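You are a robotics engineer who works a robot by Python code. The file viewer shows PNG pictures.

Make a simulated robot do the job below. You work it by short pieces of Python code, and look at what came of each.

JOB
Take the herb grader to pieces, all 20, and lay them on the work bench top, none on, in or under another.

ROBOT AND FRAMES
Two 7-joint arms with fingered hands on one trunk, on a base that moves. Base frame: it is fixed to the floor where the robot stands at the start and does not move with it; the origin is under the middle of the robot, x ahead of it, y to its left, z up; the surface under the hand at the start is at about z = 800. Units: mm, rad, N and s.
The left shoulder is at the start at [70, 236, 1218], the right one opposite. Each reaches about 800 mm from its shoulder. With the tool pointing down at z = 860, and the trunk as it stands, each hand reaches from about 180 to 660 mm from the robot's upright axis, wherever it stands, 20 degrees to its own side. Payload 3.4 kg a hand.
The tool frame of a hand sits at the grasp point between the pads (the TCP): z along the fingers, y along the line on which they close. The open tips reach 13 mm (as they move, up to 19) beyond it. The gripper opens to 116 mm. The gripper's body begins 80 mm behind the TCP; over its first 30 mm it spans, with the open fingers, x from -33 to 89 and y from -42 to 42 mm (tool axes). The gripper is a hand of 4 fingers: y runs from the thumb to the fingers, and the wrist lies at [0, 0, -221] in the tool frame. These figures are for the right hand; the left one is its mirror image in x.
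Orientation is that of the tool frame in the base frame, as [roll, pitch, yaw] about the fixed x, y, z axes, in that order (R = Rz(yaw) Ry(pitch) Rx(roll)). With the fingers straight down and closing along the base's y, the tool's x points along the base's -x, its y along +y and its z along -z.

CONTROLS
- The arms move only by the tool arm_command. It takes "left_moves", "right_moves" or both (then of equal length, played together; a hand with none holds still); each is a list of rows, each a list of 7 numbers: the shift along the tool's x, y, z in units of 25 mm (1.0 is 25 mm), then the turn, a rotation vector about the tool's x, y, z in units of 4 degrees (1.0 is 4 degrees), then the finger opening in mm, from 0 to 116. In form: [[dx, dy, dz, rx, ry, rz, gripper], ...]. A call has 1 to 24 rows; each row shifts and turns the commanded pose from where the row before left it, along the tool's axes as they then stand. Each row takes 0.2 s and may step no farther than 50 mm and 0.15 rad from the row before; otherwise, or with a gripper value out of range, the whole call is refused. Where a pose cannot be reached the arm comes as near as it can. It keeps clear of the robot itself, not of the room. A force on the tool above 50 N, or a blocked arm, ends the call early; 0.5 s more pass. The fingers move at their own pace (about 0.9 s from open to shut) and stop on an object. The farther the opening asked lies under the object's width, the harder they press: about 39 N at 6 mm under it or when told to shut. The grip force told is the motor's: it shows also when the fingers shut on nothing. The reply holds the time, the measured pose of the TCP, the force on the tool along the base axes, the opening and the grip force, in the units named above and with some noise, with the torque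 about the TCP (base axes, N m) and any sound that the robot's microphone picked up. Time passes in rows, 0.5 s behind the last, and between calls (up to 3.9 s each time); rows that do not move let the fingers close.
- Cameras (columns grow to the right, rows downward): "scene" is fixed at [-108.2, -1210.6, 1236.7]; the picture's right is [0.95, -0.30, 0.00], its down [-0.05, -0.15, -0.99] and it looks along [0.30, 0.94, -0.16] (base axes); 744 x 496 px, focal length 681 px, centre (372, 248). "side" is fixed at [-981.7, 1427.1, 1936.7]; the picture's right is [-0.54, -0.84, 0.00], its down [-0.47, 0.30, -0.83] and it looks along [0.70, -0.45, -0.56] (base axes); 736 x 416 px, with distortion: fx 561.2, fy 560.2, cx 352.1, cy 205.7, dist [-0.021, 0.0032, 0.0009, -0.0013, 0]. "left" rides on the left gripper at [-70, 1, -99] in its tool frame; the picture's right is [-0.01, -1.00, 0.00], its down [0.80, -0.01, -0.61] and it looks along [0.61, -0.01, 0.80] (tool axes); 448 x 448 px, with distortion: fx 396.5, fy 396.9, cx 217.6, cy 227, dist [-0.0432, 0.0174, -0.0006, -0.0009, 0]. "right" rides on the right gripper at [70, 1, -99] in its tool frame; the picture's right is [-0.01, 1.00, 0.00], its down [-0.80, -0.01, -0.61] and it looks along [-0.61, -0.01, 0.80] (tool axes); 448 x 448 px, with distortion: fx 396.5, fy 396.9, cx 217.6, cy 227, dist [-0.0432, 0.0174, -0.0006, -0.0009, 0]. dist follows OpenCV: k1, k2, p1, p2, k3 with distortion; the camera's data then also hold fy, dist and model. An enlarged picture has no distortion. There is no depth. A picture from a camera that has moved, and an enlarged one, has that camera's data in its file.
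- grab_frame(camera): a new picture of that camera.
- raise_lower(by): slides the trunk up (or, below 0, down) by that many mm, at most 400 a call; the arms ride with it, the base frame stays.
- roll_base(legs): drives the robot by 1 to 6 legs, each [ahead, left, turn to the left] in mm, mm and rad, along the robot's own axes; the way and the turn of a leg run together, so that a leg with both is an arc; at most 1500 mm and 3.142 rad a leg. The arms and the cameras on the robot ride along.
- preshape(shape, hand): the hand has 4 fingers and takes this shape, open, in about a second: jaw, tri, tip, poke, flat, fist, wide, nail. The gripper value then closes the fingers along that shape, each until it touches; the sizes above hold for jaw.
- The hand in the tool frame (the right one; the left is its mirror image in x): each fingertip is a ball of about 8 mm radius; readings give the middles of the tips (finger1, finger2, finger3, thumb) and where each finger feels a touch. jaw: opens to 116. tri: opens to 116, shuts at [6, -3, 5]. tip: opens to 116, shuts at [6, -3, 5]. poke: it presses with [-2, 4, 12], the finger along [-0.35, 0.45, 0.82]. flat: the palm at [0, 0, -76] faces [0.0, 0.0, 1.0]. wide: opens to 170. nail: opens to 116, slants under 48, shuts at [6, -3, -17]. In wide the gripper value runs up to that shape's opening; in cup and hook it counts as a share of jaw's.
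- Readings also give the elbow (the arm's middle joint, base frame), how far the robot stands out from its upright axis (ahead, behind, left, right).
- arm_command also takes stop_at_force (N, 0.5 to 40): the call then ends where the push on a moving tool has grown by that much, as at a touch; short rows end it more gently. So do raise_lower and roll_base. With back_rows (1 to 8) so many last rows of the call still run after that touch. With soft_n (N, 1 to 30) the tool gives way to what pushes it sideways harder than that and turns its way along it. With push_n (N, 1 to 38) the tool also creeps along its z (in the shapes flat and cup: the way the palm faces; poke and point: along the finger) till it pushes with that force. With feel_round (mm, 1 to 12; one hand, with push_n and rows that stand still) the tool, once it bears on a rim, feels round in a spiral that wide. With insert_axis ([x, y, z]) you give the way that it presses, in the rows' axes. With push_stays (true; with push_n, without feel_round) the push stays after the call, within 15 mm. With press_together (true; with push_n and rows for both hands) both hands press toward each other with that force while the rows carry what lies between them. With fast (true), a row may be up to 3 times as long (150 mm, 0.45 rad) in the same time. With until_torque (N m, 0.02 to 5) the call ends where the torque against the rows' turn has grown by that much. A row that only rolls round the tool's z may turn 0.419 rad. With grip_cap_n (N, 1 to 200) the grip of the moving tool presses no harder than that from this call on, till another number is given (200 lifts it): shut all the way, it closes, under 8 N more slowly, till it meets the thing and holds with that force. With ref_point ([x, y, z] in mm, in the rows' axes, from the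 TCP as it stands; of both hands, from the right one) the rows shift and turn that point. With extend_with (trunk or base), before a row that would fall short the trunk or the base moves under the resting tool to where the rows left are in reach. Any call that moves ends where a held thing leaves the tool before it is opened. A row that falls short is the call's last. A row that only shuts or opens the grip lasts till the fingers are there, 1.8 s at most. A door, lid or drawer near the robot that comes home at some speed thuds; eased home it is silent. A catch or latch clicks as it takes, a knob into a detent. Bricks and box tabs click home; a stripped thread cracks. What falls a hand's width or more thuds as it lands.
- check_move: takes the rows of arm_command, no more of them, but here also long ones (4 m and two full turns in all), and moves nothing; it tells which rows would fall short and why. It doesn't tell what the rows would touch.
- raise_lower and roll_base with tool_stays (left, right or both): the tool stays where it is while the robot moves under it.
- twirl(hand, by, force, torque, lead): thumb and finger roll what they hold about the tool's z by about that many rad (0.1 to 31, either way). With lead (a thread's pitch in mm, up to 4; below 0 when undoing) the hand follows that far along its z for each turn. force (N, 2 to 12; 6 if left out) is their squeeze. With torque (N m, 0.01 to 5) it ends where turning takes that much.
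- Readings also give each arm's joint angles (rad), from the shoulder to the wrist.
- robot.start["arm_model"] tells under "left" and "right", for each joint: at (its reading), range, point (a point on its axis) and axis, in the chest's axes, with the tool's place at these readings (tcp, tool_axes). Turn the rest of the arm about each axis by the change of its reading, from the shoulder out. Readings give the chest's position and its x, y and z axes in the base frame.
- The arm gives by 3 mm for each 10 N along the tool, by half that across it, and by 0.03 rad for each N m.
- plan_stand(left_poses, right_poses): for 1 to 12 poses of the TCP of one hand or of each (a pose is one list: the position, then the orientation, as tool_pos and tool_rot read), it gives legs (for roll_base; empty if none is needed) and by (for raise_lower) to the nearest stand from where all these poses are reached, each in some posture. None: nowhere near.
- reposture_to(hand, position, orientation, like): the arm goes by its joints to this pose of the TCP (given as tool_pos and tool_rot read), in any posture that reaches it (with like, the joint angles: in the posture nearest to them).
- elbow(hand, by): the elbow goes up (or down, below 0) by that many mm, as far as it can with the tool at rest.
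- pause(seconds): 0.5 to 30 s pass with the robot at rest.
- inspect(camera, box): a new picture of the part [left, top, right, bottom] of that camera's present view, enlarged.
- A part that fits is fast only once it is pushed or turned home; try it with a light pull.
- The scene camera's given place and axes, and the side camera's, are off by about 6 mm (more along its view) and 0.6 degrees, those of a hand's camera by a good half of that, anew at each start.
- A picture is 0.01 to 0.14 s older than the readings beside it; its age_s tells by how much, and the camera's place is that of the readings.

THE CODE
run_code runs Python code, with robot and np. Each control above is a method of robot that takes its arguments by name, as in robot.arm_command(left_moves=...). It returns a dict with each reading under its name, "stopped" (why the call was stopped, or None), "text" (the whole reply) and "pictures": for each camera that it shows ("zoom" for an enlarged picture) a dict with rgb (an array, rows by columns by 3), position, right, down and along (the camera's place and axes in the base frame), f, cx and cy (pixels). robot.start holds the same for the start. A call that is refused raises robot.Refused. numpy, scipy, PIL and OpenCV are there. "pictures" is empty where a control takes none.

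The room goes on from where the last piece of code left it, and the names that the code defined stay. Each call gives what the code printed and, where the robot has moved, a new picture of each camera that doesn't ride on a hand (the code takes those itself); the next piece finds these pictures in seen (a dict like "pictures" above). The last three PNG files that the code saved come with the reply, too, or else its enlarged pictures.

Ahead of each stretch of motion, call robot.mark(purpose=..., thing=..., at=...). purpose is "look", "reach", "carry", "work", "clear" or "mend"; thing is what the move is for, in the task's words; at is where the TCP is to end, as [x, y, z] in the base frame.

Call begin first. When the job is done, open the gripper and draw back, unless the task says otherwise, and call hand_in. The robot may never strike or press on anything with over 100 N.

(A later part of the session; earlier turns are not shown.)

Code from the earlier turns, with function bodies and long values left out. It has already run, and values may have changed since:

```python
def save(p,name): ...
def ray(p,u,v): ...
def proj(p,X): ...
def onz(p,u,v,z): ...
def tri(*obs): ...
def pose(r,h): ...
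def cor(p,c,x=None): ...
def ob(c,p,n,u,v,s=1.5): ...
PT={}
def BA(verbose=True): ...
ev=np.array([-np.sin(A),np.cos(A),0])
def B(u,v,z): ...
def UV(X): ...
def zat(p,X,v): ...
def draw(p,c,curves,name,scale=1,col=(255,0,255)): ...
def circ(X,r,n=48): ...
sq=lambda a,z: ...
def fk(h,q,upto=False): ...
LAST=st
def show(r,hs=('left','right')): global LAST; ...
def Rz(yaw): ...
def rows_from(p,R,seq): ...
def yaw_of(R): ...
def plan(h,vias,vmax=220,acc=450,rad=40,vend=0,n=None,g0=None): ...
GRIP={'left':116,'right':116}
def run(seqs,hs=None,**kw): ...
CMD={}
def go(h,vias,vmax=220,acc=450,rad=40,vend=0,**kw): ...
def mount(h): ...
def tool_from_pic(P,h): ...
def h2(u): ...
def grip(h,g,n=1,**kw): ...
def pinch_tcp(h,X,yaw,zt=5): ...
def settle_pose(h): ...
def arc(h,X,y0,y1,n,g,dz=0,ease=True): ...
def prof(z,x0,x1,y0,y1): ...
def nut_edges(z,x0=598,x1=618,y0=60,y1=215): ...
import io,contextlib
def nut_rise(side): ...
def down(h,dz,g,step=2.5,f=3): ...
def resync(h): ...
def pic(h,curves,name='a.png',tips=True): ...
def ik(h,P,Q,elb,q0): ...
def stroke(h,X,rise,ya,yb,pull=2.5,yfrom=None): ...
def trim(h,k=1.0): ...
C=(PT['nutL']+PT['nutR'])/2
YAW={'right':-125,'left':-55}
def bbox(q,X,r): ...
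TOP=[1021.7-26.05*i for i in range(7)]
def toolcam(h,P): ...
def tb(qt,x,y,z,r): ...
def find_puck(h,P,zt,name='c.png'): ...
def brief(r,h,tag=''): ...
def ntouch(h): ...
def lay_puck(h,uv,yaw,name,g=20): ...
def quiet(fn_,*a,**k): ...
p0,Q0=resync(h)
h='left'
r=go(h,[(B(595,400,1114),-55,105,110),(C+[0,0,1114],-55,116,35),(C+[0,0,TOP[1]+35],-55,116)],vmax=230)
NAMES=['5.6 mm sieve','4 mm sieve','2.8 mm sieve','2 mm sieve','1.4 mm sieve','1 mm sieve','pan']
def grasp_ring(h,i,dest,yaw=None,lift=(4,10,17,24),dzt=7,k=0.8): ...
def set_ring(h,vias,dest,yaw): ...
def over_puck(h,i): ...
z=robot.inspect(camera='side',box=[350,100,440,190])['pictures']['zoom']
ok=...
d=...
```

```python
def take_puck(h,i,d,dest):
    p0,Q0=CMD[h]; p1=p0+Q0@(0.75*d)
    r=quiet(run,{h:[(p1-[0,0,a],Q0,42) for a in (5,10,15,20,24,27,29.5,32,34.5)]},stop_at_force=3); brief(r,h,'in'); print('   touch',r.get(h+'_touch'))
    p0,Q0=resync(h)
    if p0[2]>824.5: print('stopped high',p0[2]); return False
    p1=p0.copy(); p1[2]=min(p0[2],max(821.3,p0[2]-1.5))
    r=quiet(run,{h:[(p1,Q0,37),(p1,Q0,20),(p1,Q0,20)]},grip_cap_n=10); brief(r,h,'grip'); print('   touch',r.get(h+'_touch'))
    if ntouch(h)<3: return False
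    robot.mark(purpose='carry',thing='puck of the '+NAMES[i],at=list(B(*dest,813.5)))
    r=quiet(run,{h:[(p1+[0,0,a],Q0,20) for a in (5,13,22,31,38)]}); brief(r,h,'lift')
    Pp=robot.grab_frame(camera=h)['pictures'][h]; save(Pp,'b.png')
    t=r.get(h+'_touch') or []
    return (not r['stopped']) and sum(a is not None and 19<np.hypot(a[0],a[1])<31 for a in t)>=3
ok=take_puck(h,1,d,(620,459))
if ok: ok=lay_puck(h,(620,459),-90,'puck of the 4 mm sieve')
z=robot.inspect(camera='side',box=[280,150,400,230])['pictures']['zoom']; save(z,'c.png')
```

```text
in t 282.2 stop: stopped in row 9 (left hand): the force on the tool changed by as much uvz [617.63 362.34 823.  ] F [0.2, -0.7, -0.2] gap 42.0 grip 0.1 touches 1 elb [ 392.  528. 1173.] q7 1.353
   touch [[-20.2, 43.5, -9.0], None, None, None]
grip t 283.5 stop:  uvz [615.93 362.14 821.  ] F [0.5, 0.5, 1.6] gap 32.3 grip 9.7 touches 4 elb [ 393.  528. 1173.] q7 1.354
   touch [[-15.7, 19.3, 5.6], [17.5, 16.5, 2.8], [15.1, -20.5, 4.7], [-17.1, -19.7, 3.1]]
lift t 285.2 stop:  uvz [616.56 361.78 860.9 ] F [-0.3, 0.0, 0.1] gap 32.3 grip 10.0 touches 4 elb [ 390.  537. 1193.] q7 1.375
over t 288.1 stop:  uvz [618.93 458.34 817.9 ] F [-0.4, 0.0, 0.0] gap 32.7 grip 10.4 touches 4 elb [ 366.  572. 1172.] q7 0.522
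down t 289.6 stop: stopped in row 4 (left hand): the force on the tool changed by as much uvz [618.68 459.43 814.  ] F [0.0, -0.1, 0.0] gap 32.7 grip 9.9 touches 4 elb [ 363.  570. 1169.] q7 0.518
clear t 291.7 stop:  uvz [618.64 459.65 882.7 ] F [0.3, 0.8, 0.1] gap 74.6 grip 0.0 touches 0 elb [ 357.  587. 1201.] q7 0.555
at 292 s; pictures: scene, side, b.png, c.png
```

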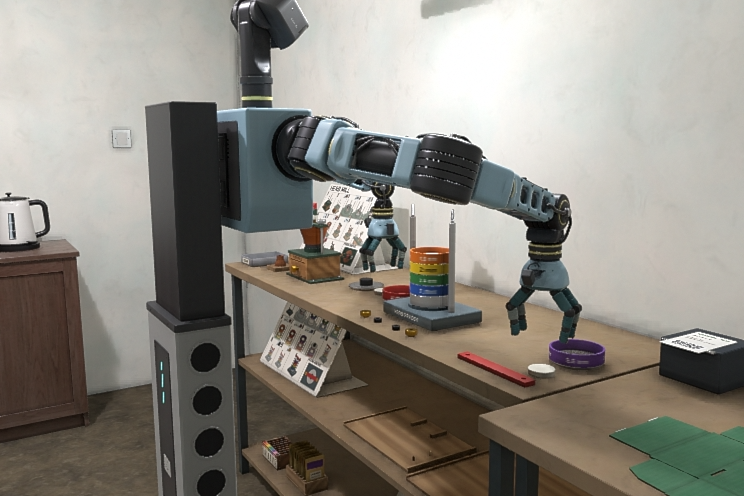

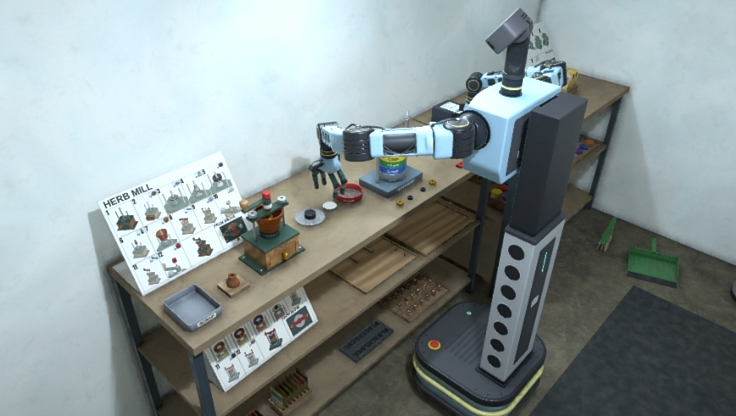

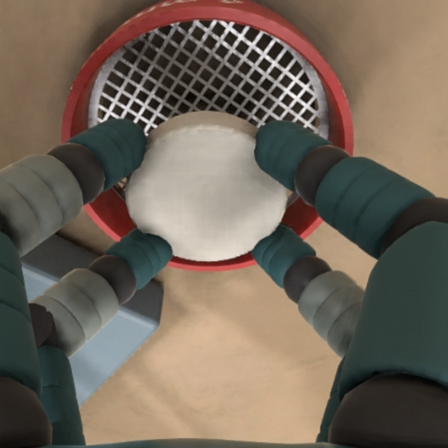

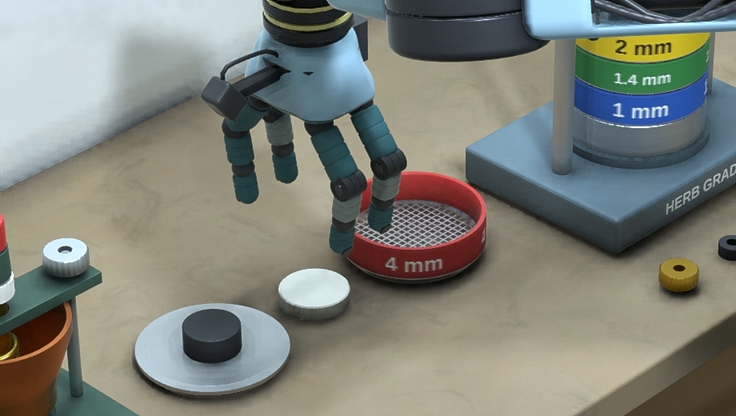

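```python
POSTS=[PT['nutL'][:2],PT['nutR'][:2]]
def hand_pts(h,g,ring):
    ty=(max(g,92) if ring else g)/2+8; S=[]
    ky=max(48,ty*0.45+34); 
    for sx in (-19,19):
        for sy in (-1,1):
            for f in np.linspace(0,1,4): S.append((sx,sy*(ty+(ky-ty)*f),5-42*f,9+2*f,'finger'))
            for f in (.33,.66,1): S.append((sx,sy*(ky+(30-ky)*f),-37-35*f,11,'finger'))
            for zz in (-85,-105,-125): S.append((sx*1.1,sy*30,zz,13,'palm'))
    for zz in (-90,-110): S.append((-36,0,zz,15,'box'))
    for x in (45,60): S.append((x,0,-112,12,'cam'))
    S.append((75,0,-107,21,'cam'))
    for zz in (-145,-165): S.append((0,0,zz,37,'wrist'))
    for zz in (-195,-221): S.append((0,0,zz,50,'wrist'))
    if ring:
        for a in np.linspace(0,2*np.pi,24,endpoint=False):
            for zz in (-3,10,20): S.append((48.5*np.cos(a),48.5*np.sin(a),zz,4,'ring'))
    P=np.array([s[:4] for s in S],float)
    if h=='left': P[:,0]*=-1
    return P,[s[4] for s in S]
def clearance(h,seq,top,ring=False,start=None):
    p,R=start or CMD[h]; y=yaw_of(R); worst={}
    K=[(p,y,GRIP[h])]
    for P_,Q_,g in seq:
        yy=yaw_of(Q_); yy+=360*round((K[-1][1]-yy)/360); K.append((P_,yy,g))
    K+=[K[-1]]*3; X=np.array([[*k[0],k[1],k[2]] for k in K]); x=X[0].copy()
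    for t in np.arange(0,len(K)-1,0.25):
        i=int(t); a=X[i]+(X[i+1]-X[i])*(t-i); x+=(a-x)*(1-np.exp(-0.05/0.25))
        for st_ in (x,a):
            S,nm=hand_pts(h,st_[4],ring); W=S[:,:3]@Rz(st_[3]).T+st_[:3]
            obs=[('postL',POSTS[0],7.5,1043),('postL',POSTS[0],4,1076),('postR',POSTS[1],7.5,1043),('postR',POSTS[1],4,1076),('stack',C[:2],52.5,top)]
            for on,c,r_,zt in obs:
                dr=np.linalg.norm(W[:,:2]-c,axis=1)-r_; dz=W[:,2]-zt
                d=np.where((dr>0)&(dz>0),np.hypot(dr,dz),np.maximum(dr,dz))-S[:,3]; j=d.argmin()
                if d[j]<worst.get(on,(1e9,))[0]: worst[on]=(round(d[j],1),nm[j],UV(st_[:3]).round().tolist())
    return worst
h='right'; trim(h,0.7)
v_=[(B(555,-50,1114),-130,105,110),(C+[0,0,1114],-125,116,35),(C+[0,0,TOP[2]+35],-125,116)]
s=plan(h,v_,vmax=230); print(len(s),clearance(h,s,TOP[2]))
v2=[(B(450,20,TOP[2]+38),-122,112,70),(B(462,C@ev,TOP[2]+35),-120,116,55),(C+[0,0,TOP[2]+35],-120,116)]
s2=plan(h,v2,vmax=230); print(len(s2),clearance(h,s2,TOP[2]))
```

```text
17 {'postL': (np.float64(30.0), 'finger', [576.0, 169.0, 1005.0]), 'postR': (np.float64(27.9), 'finger', [574.0, 148.0, 1085.0]), 'stack': (np.float64(25.1), 'finger', [576.0, 169.0, 1005.0])}
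16 {'postL': (np.float64(33.6), 'box', [557.0, 169.0, 1005.0]), 'postR': (np.float64(5.2), 'finger', [523.0, 160.0, 1004.0]), 'stack': (np.float64(20.7), 'finger', [489.0, 144.0, 1004.0])}
at 292 s; pictures: none, as the robot has not moved
```

```python
robot.mark(purpose='reach',thing=NAMES[2],at=list(C+[0,0,TOP[2]-7]))
r=quiet(run,{h:s}); brief(r,h,'reach')
P=pic(h,[circ(C+[0,0,TOP[2]],52.5),circ(C+[0,0,TOP[2]-12.3],25)],'c.png')
e=settle_pose(h)[0]-s[-1][0]; print('off',UV(e))
dest=(620,-130)
ok=np.linalg.norm(e)<6 and not r['stopped'] and grasp_ring(h,2,dest)
z=robot.inspect(camera='scene',box=[385,200,485,310])['pictures']['zoom']; save(z,'b.png')
if ok: ok=set_ring(h,[(C+[0,0,1126],-125,84,35),(B(608,-70,1126),-125,84,85),(B(*dest,900),-125,84,50)],dest,-125)
if ok: d,P=over_puck(h,2)
```

```text
reach t 296.2 stop:  uvz [ 576.69  168.19 1006.3 ] F [-0.2, -0.5, 0.5] gap 115.0 grip 0.0 touches 0 elb [ 429. -100. 1220.] q7 -1.356
tcp by camera [ 578.45  168.91 1007.78] -124.9
off [ 2.05 -0.25  3.18]
grip t 298.6 stop:  uvz [575.28 169.15 960.7 ] F [-0.5, 0.6, 0.8] gap 94.5 grip 11.4 touches 4 elb [ 428. -101. 1195.] q7 -1.356
   tips [[19.4, 52.3, 5.3], [-19.0, 53.7, 5.5], [-18.7, -53.1, 4.5], [19.0, -53.8, 5.1]]
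lift t 300.2 stop:  uvz [575.6  167.94 984.8 ] F [-0.8, 0.3, -0.9] gap 94.0 grip 12.1 touches 4 elb [ 429. -102. 1210.] q7 -1.351
over t 305.4 stop:  uvz [ 621.01 -129.78  829.3 ] F [-0.7, 0.1, -1.4] gap 93.4 grip 11.5 touches 4 elb [ 352. -247. 1154.] q7 -2.009
down t 306.9 stop: stopped in row 5 (right hand): the force on the tool changed by as muc uvz [ 620.72 -129.3   823.4 ] F [-0.1, 0.1, 0.2] gap 93.5 grip 12.4 touches 4 elb [ 353. -251. 1148.] q7 -2.011
over puck t 310.7 stop:  uvz [ 618.58 -129.18  854.3 ] F [-0.5, -0.7, 0.9] gap 41.7 grip 0.1 touches 0 elb [ 352. -256. 1160.] q7 -1.99
puck offset [0.4 0.4 0. ] score 25.081676 z 854.8078572875702
at 311 s; pictures: scene, side, c.png, b.png, a.png
```

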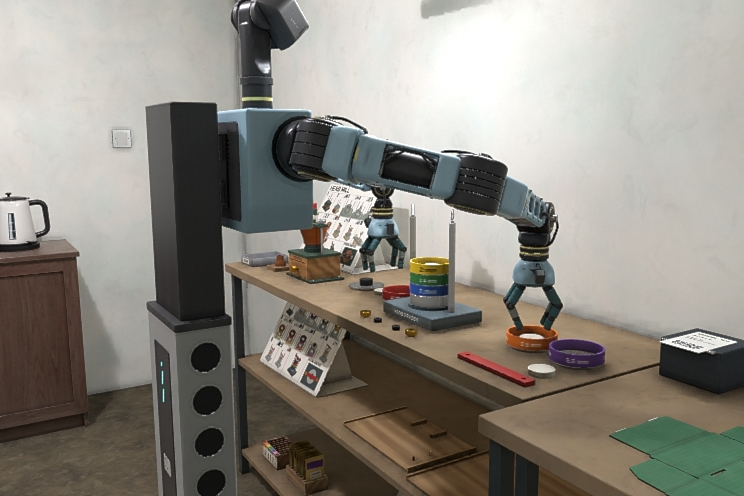

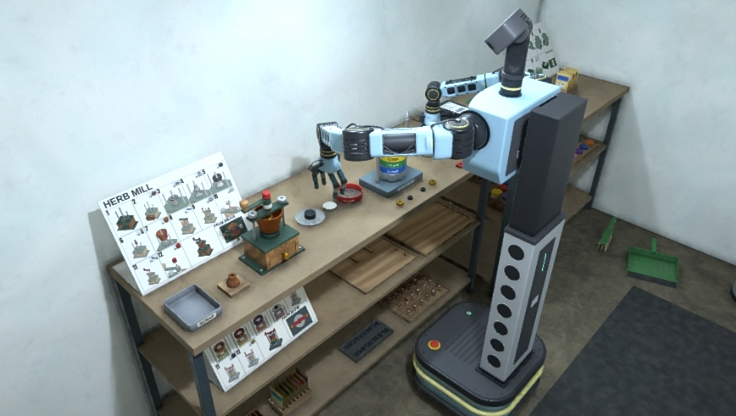

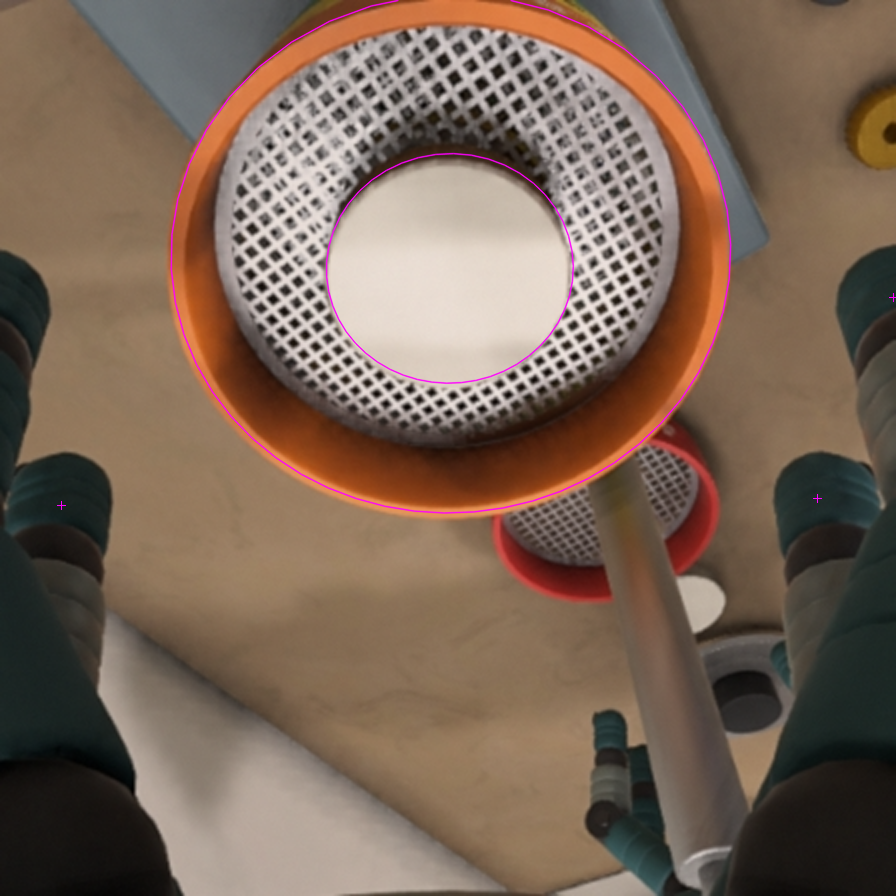

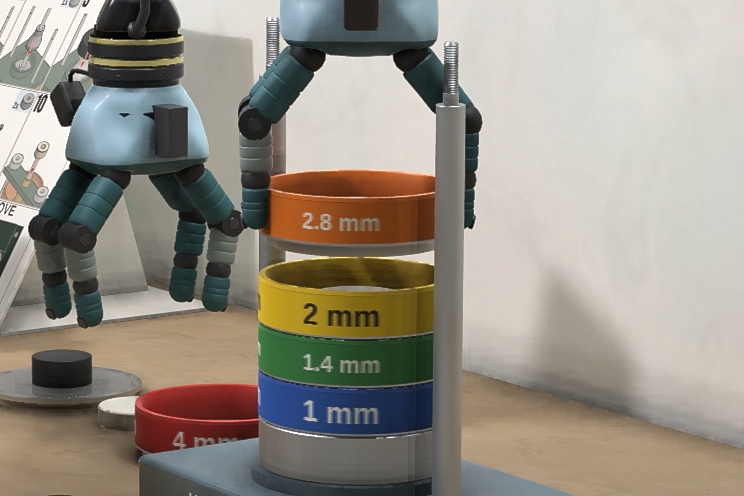

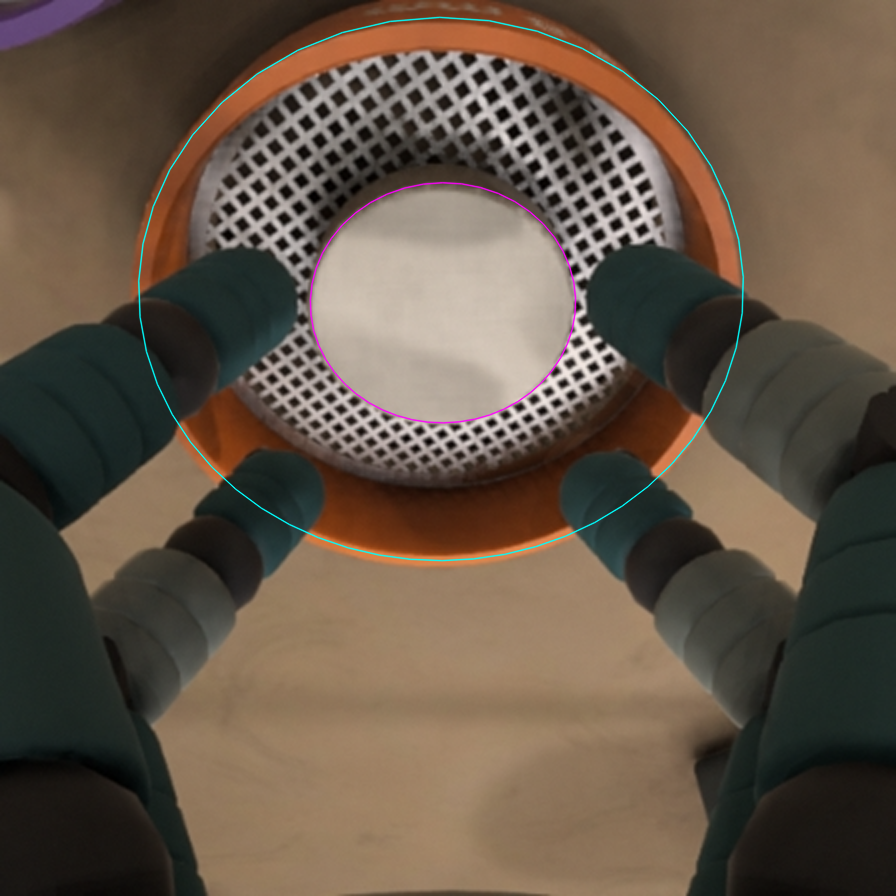

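```python
ok=take_puck(h,2,d,(515,-187))
if ok: ok=lay_puck(h,(515,-187),-155,'puck of the 2.8 mm sieve')
z=robot.inspect(camera='scene',box=[450,300,630,400])['pictures']['zoom']; save(z,'c.png')
cu,cv_=UV(C)[:2]
def rel(du,dv,z): return B(cu+du,cv_+dv,z)
h='left'; zt=TOP[3]+35
for name,v_ in dict(over=[(B(600,350,1114),-60,105,110),(C+[0,0,1114],-55,116,35),(C+[0,0,zt],-55,116)],
   front=[(rel(-125,165,zt),-90,100,80),(rel(-125,10,zt),-88,116,55),(rel(-50,0,zt),-76,116,25),(rel(0,0,zt),-55,116)]).items():
    s=plan(h,v_,vmax=220); print(name,len(s),round(sum(np.linalg.norm(a[0]-b[0]) for a,b in zip(s,s[1:]))),clearance(h,s,TOP[3]))
print(robot.check_move(left_moves=rows_from(*CMD[h],s))['text'])
```

```text
in t 313.2 stop: stopped in row 9 (right hand): the force on the tool changed by as muc uvz [ 618.24 -129.31  822.1 ] F [0.6, 0.0, 0.4] gap 42.7 grip 0.2 touches 1 elb [ 353. -250. 1146.] q7 -2.009
   touch [[21.1, 43.8, -9.1], None, None, None]
grip t 314.1 stop:  uvz [ 617.95 -128.    823.3 ] F [0.6, -0.3, 2.3] gap 33.7 grip 10.3 touches 4 elb [ 352. -250. 1146.] q7 -2.007
   touch [[16.1, 19.0, 4.0], [-16.0, 16.6, 3.0], [-15.1, -22.0, 6.6], [16.2, -20.1, 3.6]]
lift t 315.6 stop:  uvz [ 618.02 -129.35  859.5 ] F [-0.1, 0.3, 1.5] gap 35.0 grip 7.5 touches 4 elb [ 349. -258. 1159.] q7 -1.99
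over t 317.7 stop:  uvz [ 515.3 -188.1  819.2] F [-0.1, -0.4, -0.7] gap 32.9 grip 6.6 touches 4 elb [ 268. -316. 1166.] q7 -1.421
down t 319.2 stop: stopped in row 4 (right hand): the force on the tool changed by as muc uvz [ 514.79 -186.01  813.6 ] F [-0.3, 0.0, 0.5] gap 33.5 grip 8.4 touches 4 elb [ 267. -316. 1163.] q7 -1.415
clear t 321.4 stop:  uvz [ 513.19 -187.06  882.7 ] F [-0.1, -0.2, -0.1] gap 75.3 grip 0.1 touches 0 elb [ 252. -326. 1183.] q7 -1.415
over 16 528 {'postL': (np.float64(20.0), 'finger', [594.0, 300.0, 1098.0]), 'postR': (np.float64(28.1), 'finger', [576.0, 169.0, 984.0]), 'stack': (np.float64(25.1), 'finger', [576.0, 169.0, 979.0])}
front 16 471 {'postL': (np.float64(17.7), 'finger', [521.0, 178.0, 978.0]), 'postR': (np.float64(28.1), 'finger', [576.0, 169.0, 979.0]), 'stack': (np.float64(19.7), 'finger', [466.0, 215.0, 977.0])}
every row is in reach
left fingertips at the last pose, as now bent (base frame): [[473.0, 281.0, 973.0], [503.0, 257.0, 973.0], [563.0, 326.0, 973.0], [533.0, 350.0, 973.0]]
at 321 s; pictures: scene, side, b.png, c.png
```

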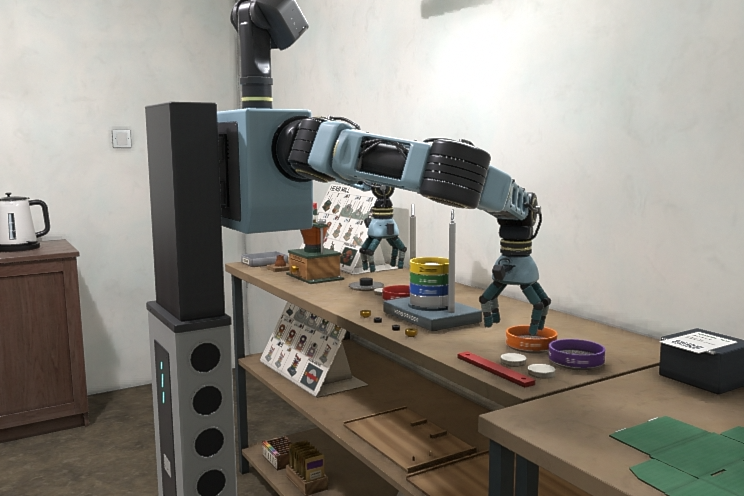

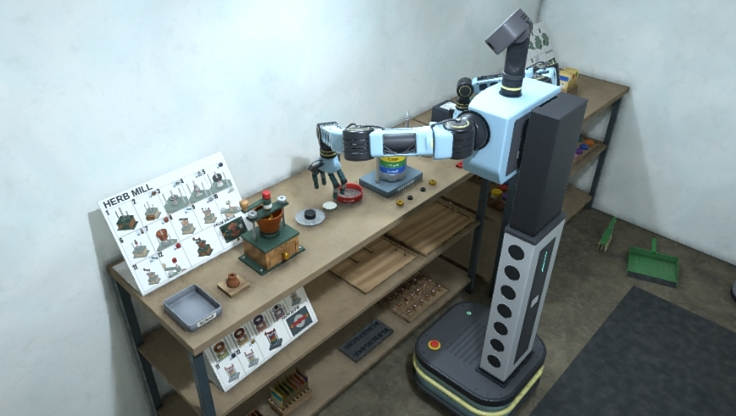

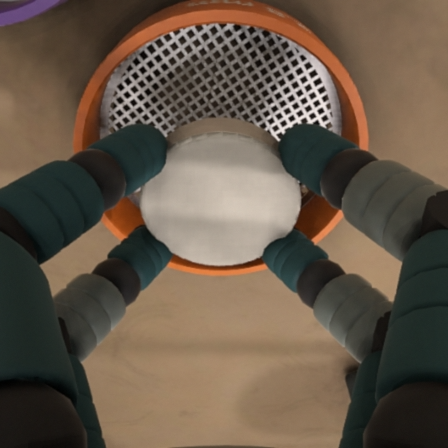

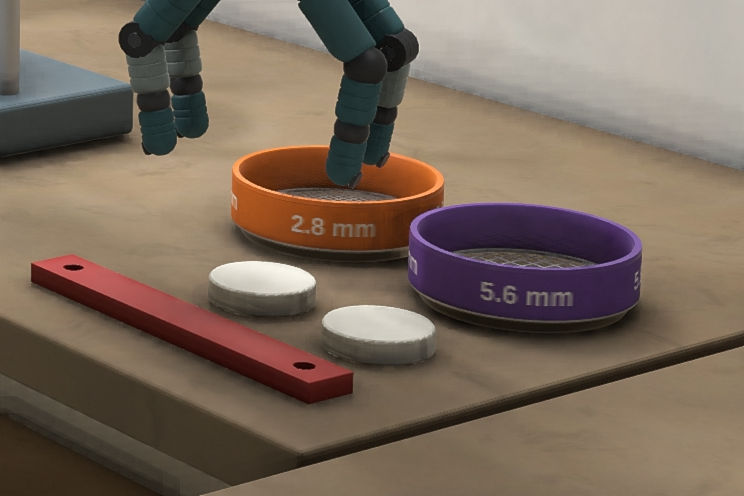

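```python
h='left'; trim(h,0.7)
s=plan(h,[(B(600,360,1116),-60,105,105),(C+[0,0,1116],-55,116,35),(C+[0,0,zt],-55,116)],vmax=230); print(clearance(h,s,TOP[3]))
robot.mark(purpose='reach',thing=NAMES[3],at=list(C+[0,0,TOP[3]-7]))
r=quiet(run,{h:s}); brief(r,h,'reach')
P=pic(h,[circ(C+[0,0,TOP[3]],52.5),circ(C+[0,0,TOP[3]-12.3],25)],'c.png')
e=settle_pose(h)[0]-s[-1][0]; print('off',UV(e))
dest=(472,555)
ok=np.linalg.norm(e)<6 and not r['stopped'] and grasp_ring(h,3,dest)
z=robot.inspect(camera='side',box=[350,105,440,195])['pictures']['zoom']; save(z,'b.png')
zc=TOP[3]-7+24
vias=[(rel(-50,0,zc),-70,84,25),(rel(-122,6,zc),-75,84,55),(rel(-118,170,zc-10),-62,84,90),(B(*dest,880),-55,84,45)]
s=plan(h,vias+[(B(*dest,831),-55,84)],vmax=220,acc=380); print(ok,len(s),clearance(h,s,TOP[4],True))
```

```text
{'postL': (np.float64(22.7), 'finger', [593.0, 301.0, 1102.0]), 'postR': (np.float64(28.1), 'finger', [576.0, 169.0, 984.0]), 'stack': (np.float64(25.1), 'finger', [576.0, 169.0, 979.0])}
reach t 325.8 stop:  uvz [575.57 170.32 978.3 ] F [0.3, -0.1, 0.0] gap 115.0 grip 0.1 touches 0 elb [ 424.  435. 1248.] q7 1.765
tcp by camera [576.29 169.74 979.32] -55.2
off [-0.11  0.58  0.77]
grip t 328.1 stop:  uvz [575.91 170.44 935.9 ] F [0.5, -0.8, 0.4] gap 91.5 grip 12.1 touches 4 elb [ 428.  429. 1228.] q7 1.763
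   tips [[-19.2, 54.2, 5.5], [19.0, 55.3, 4.8], [19.3, -51.5, 4.9], [-17.6, -52.8, 5.9]]
lift t 329.7 stop:  uvz [575.06 169.52 958.5 ] F [-0.6, 0.2, -1.7] gap 91.5 grip 11.4 touches 4 elb [ 425.  434. 1238.] q7 1.768
True 17 {'postL': (np.float64(19.2), 'finger', [535.0, 170.0, 960.0]), 'postR': (np.float64(20.3), 'ring', [573.0, 169.0, 960.0]), 'stack': (np.float64(17.2), 'ring', [570.0, 169.0, 959.0])}
at 330 s; pictures: scene, side, c.png, b.png
```

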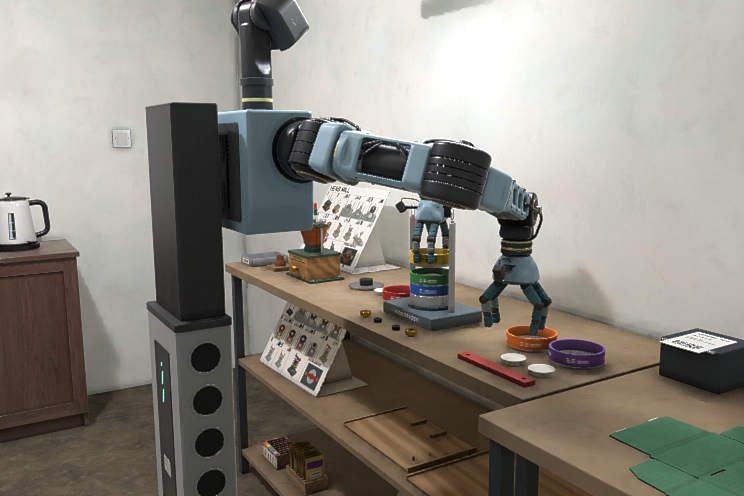

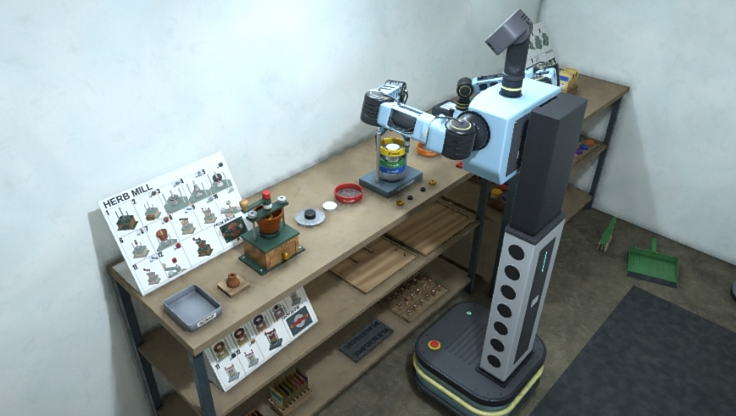

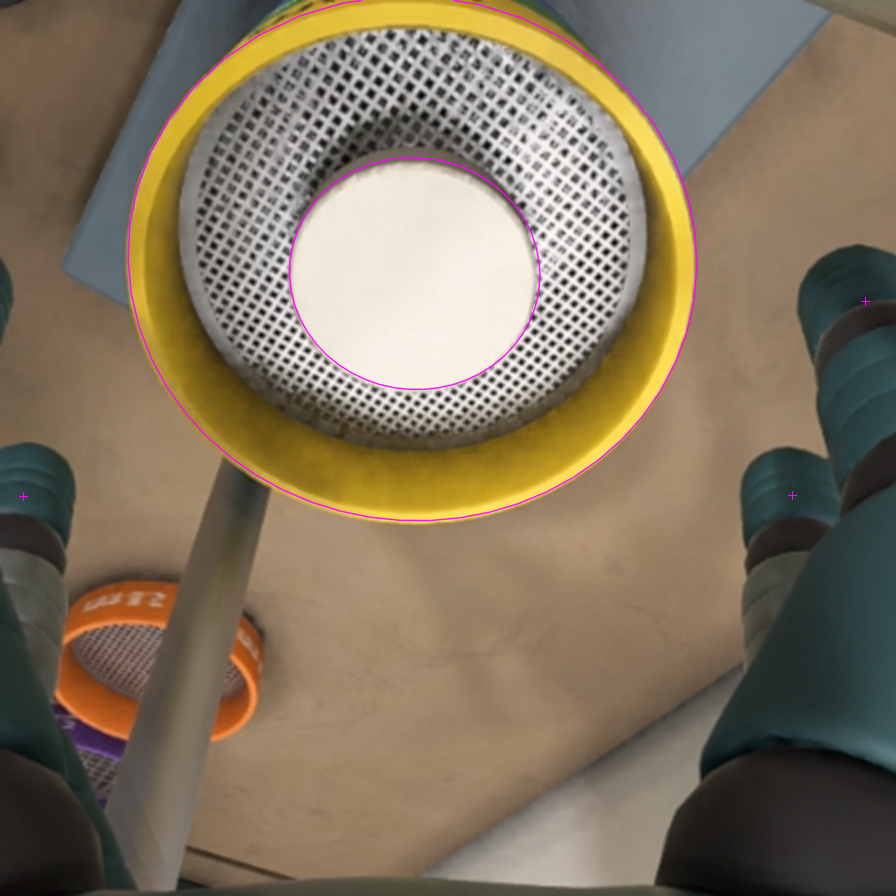

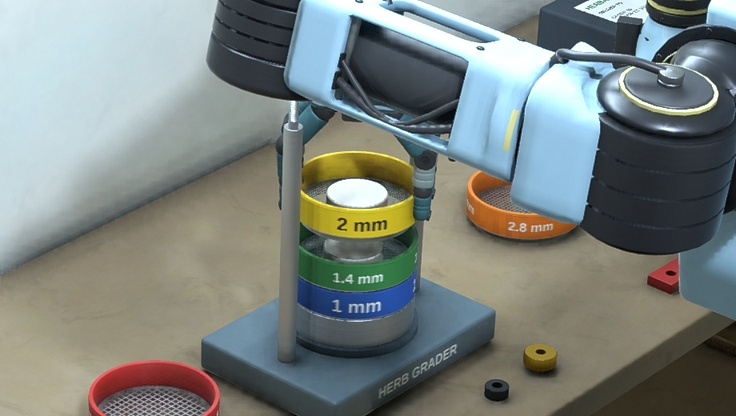

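```python
ok=set_ring(h,vias,dest,-55)
if ok: d,P=over_puck(h,3)
z=robot.inspect(camera='side',box=[280,150,420,250])['pictures']['zoom']; save(z,'c.png')
```

```text
over t 334.2 stop:  uvz [471.29 554.83 830.2 ] F [-0.1, 0.3, -1.0] gap 91.4 grip 11.8 touches 4 elb [ 228.  662. 1206.] q7 1.157
down t 335.8 stop: stopped in row 5 (left hand): the force on the tool changed by as much uvz [469.51 555.99 823.  ] F [1.8, -0.7, -1.0] gap 90.7 grip 11.5 touches 4 elb [ 234.  662. 1204.] q7 1.159
over puck t 339.6 stop:  uvz [468.57 555.5  853.7 ] F [-0.3, 0.5, -0.2] gap 40.0 grip 0.1 touches 0 elb [ 218.  666. 1208.] q7 1.147
puck offset [1.  2.2 0. ] score 27.816507 z 853.7645967630657
at 340 s; pictures: scene, side, a.png, c.png
```

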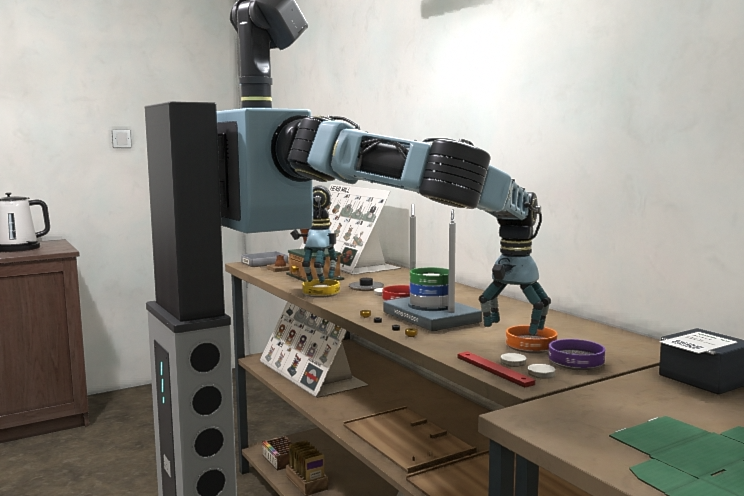

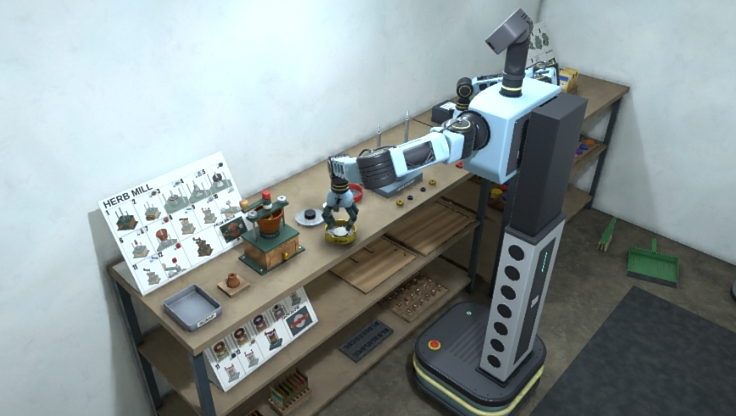

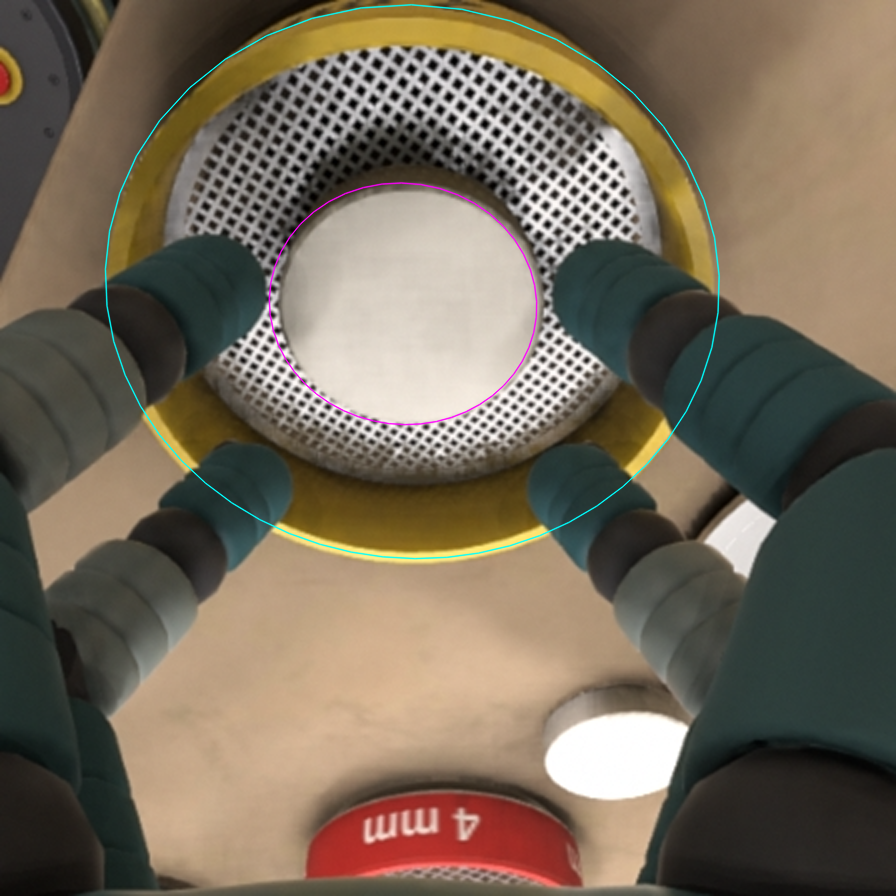

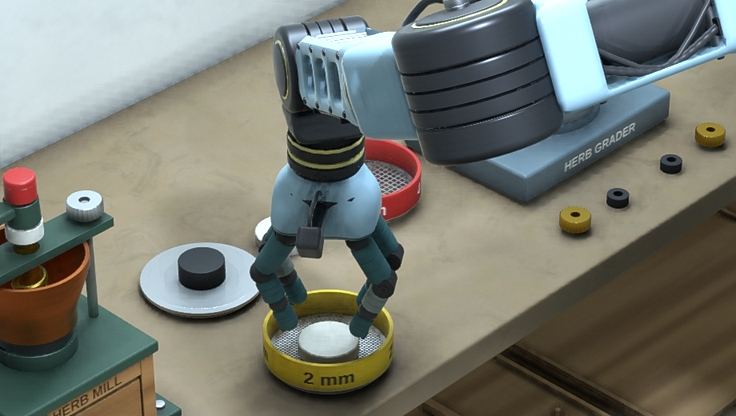

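```python
ok=take_puck(h,3,np.array([1.3,1.4,0]),(538,459))
if ok: ok=lay_puck(h,(538,459),-55,'puck of the 2 mm sieve')
z=robot.inspect(camera='side',box=[280,150,420,250])['pictures']['zoom']; save(z,'c.png')
h='right'; zt=TOP[4]+35
v_=[(rel(-122,-170,zt),-125,100,80),(rel(-128,-6,zt),-104,116,55),(rel(-50,1,zt),-106,116,25),(rel(0,0,zt),-125,116)]
s=plan(h,v_,vmax=220); print(len(s),clearance(h,s,TOP[4]))
print(robot.check_move(right_moves=rows_from(*CMD[h],s))['text'])
```

```text
in t 342.1 stop: stopped in row 9 (left hand): the force on the tool changed by as much uvz [469.37 553.76 822.9 ] F [0.3, 1.2, -0.1] gap 41.0 grip 0.1 touches 0 elb [ 231.  661. 1203.] q7 1.168
   touch None
grip t 343.3 stop:  uvz [468.94 554.49 822.8 ] F [0.2, -0.3, 1.6] gap 32.5 grip 10.3 touches 4 elb [ 231.  661. 1203.] q7 1.166
   touch [[-16.1, 19.8, 5.0], [16.7, 16.8, 3.1], [15.2, -20.5, 5.0], [-16.5, -19.3, 2.9]]
lift t 344.9 stop:  uvz [469.76 553.25 858.9 ] F [-0.2, 0.3, -1.4] gap 31.5 grip 7.1 touches 4 elb [ 216.  668. 1210.] q7 1.152
over t 347.3 stop:  uvz [537.65 459.19 819.  ] F [0.1, -0.2, 0.1] gap 31.0 grip 10.0 touches 4 elb [ 323.  616. 1194.] q7 1.353
down t 348.8 stop: stopped in row 4 (left hand): the force on the tool changed by as much uvz [538.24 458.63 815.5 ] F [0.2, 0.0, 1.0] gap 31.4 grip 10.3 touches 4 elb [ 325.  615. 1190.] q7 1.353
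clear t 351.0 stop:  uvz [536.51 460.81 882.9 ] F [-1.1, 1.0, 0.0] gap 75.9 grip 0.0 touches 0 elb [ 304.  629. 1213.] q7 1.347
15 {'postL': (np.float64(25.3), 'box', [555.0, 170.0, 952.0]), 'postR': (np.float64(12.9), 'finger', [522.0, 161.0, 952.0]), 'stack': (np.float64(20.3), 'finger', [472.0, 136.0, 952.0])}
every row is in reach
right fingertips at the last pose, as now bent (base frame): [[470.0, 300.0, 947.0], [484.0, 335.0, 946.0], [569.0, 302.0, 947.0], [555.0, 267.0, 946.0]]
at 351 s; pictures: scene, side, b.png, c.png
```

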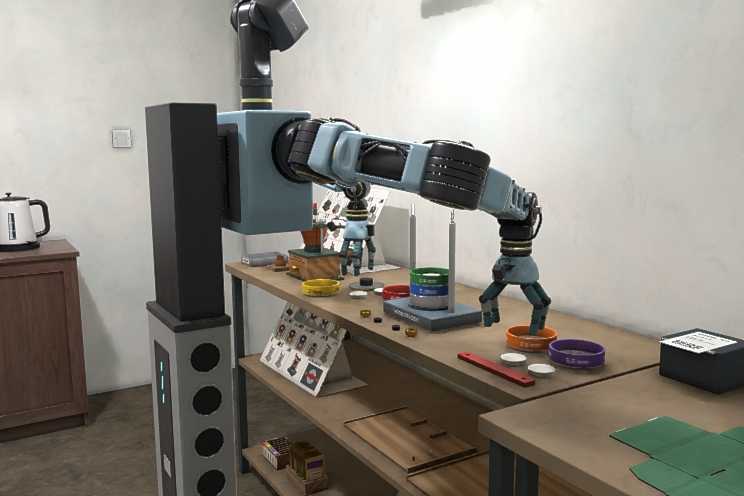

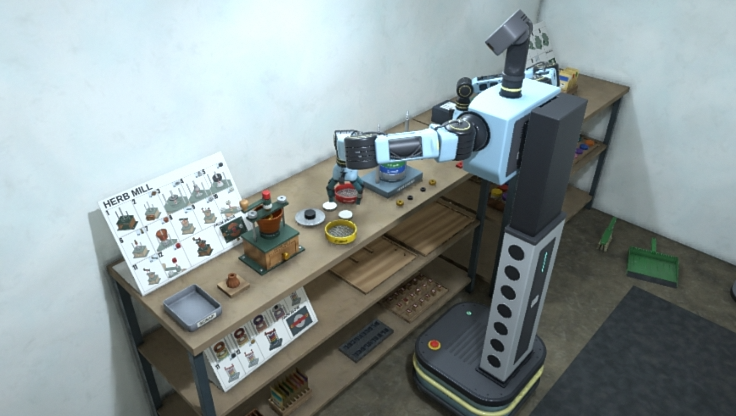

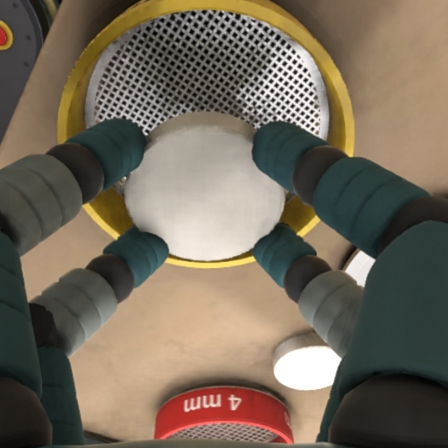

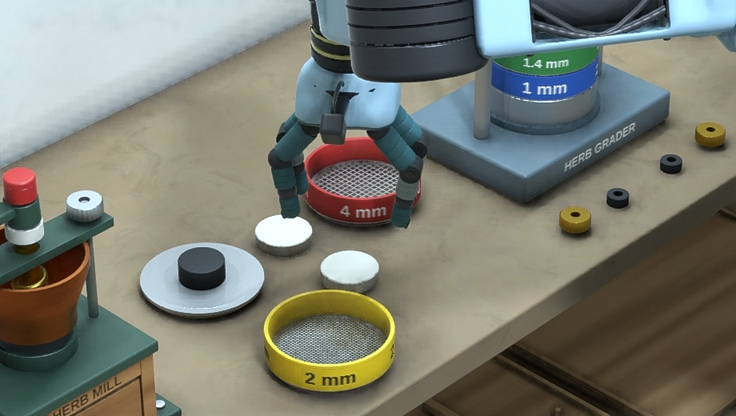

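```python
trim(h,0.7)
v_=[(rel(-125,-170,zt),-125,100,80),(rel(-135,4,zt),-104,116,55),(rel(-50,5,zt),-106,116,25),(rel(0,0,zt),-125,116)]
s=plan(h,v_,vmax=210); cl=clearance(h,s,TOP[4]); print(len(s),cl)
assert min(c[0] for c in cl.values())>15
robot.mark(purpose='reach',thing=NAMES[4],at=list(C+[0,0,TOP[4]-7]))
r=quiet(run,{h:s}); brief(r,h,'reach')
P=pic(h,[circ(C+[0,0,TOP[4]],52.5),circ(C+[0,0,TOP[4]-12.3],25)],'c.png')
e=settle_pose(h)[0]-s[-1][0]; print('off',UV(e))
dest=(620,-8)
ok=np.linalg.norm(e)<6 and not r['stopped'] and grasp_ring(h,4,dest)
z=robot.inspect(camera='side',box=[345,70,465,200])['pictures']['zoom']; save(z,'b.png')
zc=TOP[4]-7+24
vias=[(rel(-50,1,zc),-110,84,25),(rel(-118,-2,zc),-106,84,50),(rel(-112,-178,zc-10),-120,84,75),(B(*dest,895),-125,84,40)]
s=plan(h,vias+[(B(*dest,831),-125,84)],vmax=220,acc=380); print(ok,len(s),clearance(h,s,TOP[5],True))
```

```text
16 {'postL': (np.float64(23.6), 'box', [555.0, 171.0, 952.0]), 'postR': (np.float64(18.7), 'finger', [527.0, 168.0, 952.0]), 'stack': (np.float64(20.5), 'finger', [465.0, 144.0, 952.0])}
reach t 355.5 stop:  uvz [575.58 168.26 953.  ] F [-0.6, -0.2, -0.2] gap 115.4 grip 0.0 touches 0 elb [ 423. -101. 1167.] q7 -1.374
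tcp by camera [577.04 168.2  954.17] -125.0
off [ 0.63 -0.97  1.67]
grip t 357.8 stop:  uvz [575.94 169.3  911.1 ] F [-0.7, -0.7, 0.3] gap 96.8 grip 11.3 touches 4 elb [ 420.  -95. 1147.] q7 -1.395
   tips [[19.3, 52.8, 5.4], [-18.9, 53.4, 6.3], [-18.9, -53.0, 6.3], [19.3, -53.8, 4.6]]
lift t 359.3 stop:  uvz [577.34 169.98 934.8 ] F [-0.1, 0.3, -0.6] gap 96.8 grip 11.5 touches 4 elb [ 422.  -98. 1160.] q7 -1.382
True 15 {'postL': (np.float64(19.3), 'ring', [572.0, 170.0, 935.0]), 'postR': (np.float64(18.1), 'cam', [576.0, 169.0, 934.0]), 'stack': (np.float64(17.5), 'ring', [480.0, 140.0, 933.0])}
at 359 s; pictures: scene, side, c.png, b.png
```

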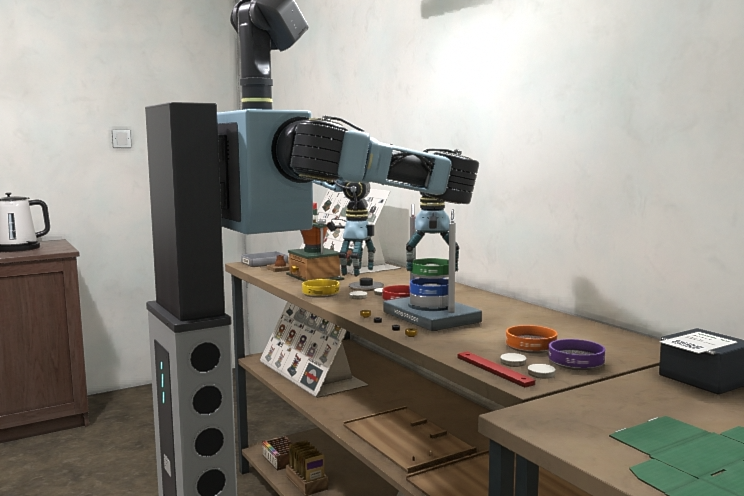

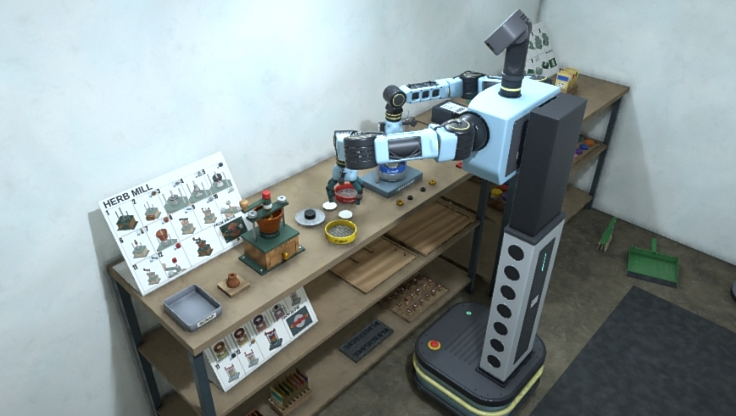

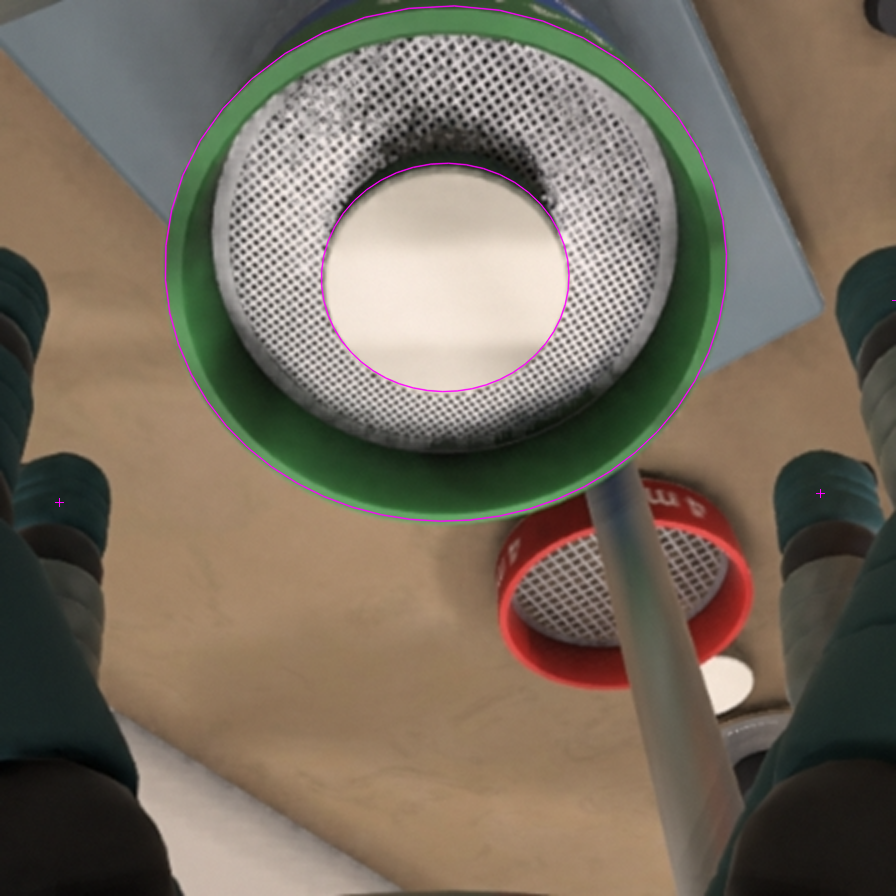

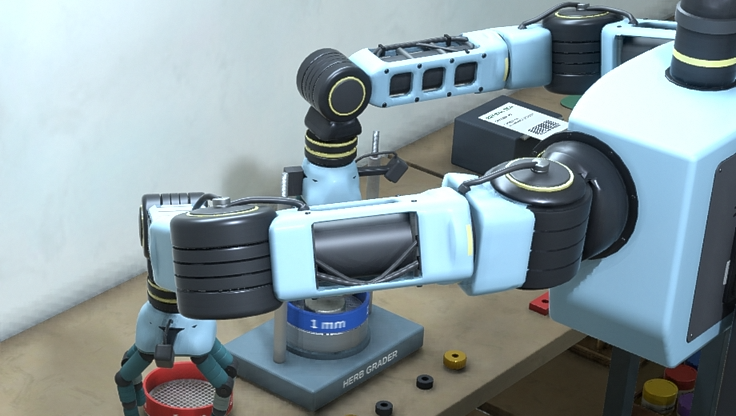

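```python
ok=set_ring(h,vias,dest,-125)
if ok: d,P=over_puck(h,4)
z=robot.inspect(camera='scene',box=[420,270,600,390])['pictures']['zoom']; save(z,'c.png')
```

```text
over t 362.7 stop:  uvz [619.34  -9.15 831.4 ] F [-0.6, -0.2, -0.9] gap 96.8 grip 12.1 touches 4 elb [ 386. -193. 1126.] q7 -1.759
down t 364.0 stop: stopped in row 4 (right hand): the force on the tool changed by as muc uvz [619.    -8.45 824.8 ] F [0.0, 0.6, -0.5] gap 96.8 grip 11.7 touches 4 elb [ 386. -193. 1128.] q7 -1.766
over puck t 367.9 stop:  uvz [619.    -9.68 855.9 ] F [-0.8, 0.2, 0.5] gap 38.7 grip 0.0 touches 0 elb [ 386. -201. 1139.] q7 -1.747
puck offset [-0.2 -0.2  0. ] score 29.772379 z 855.2240142407373
at 368 s; pictures: scene, side, a.png, c.png
```

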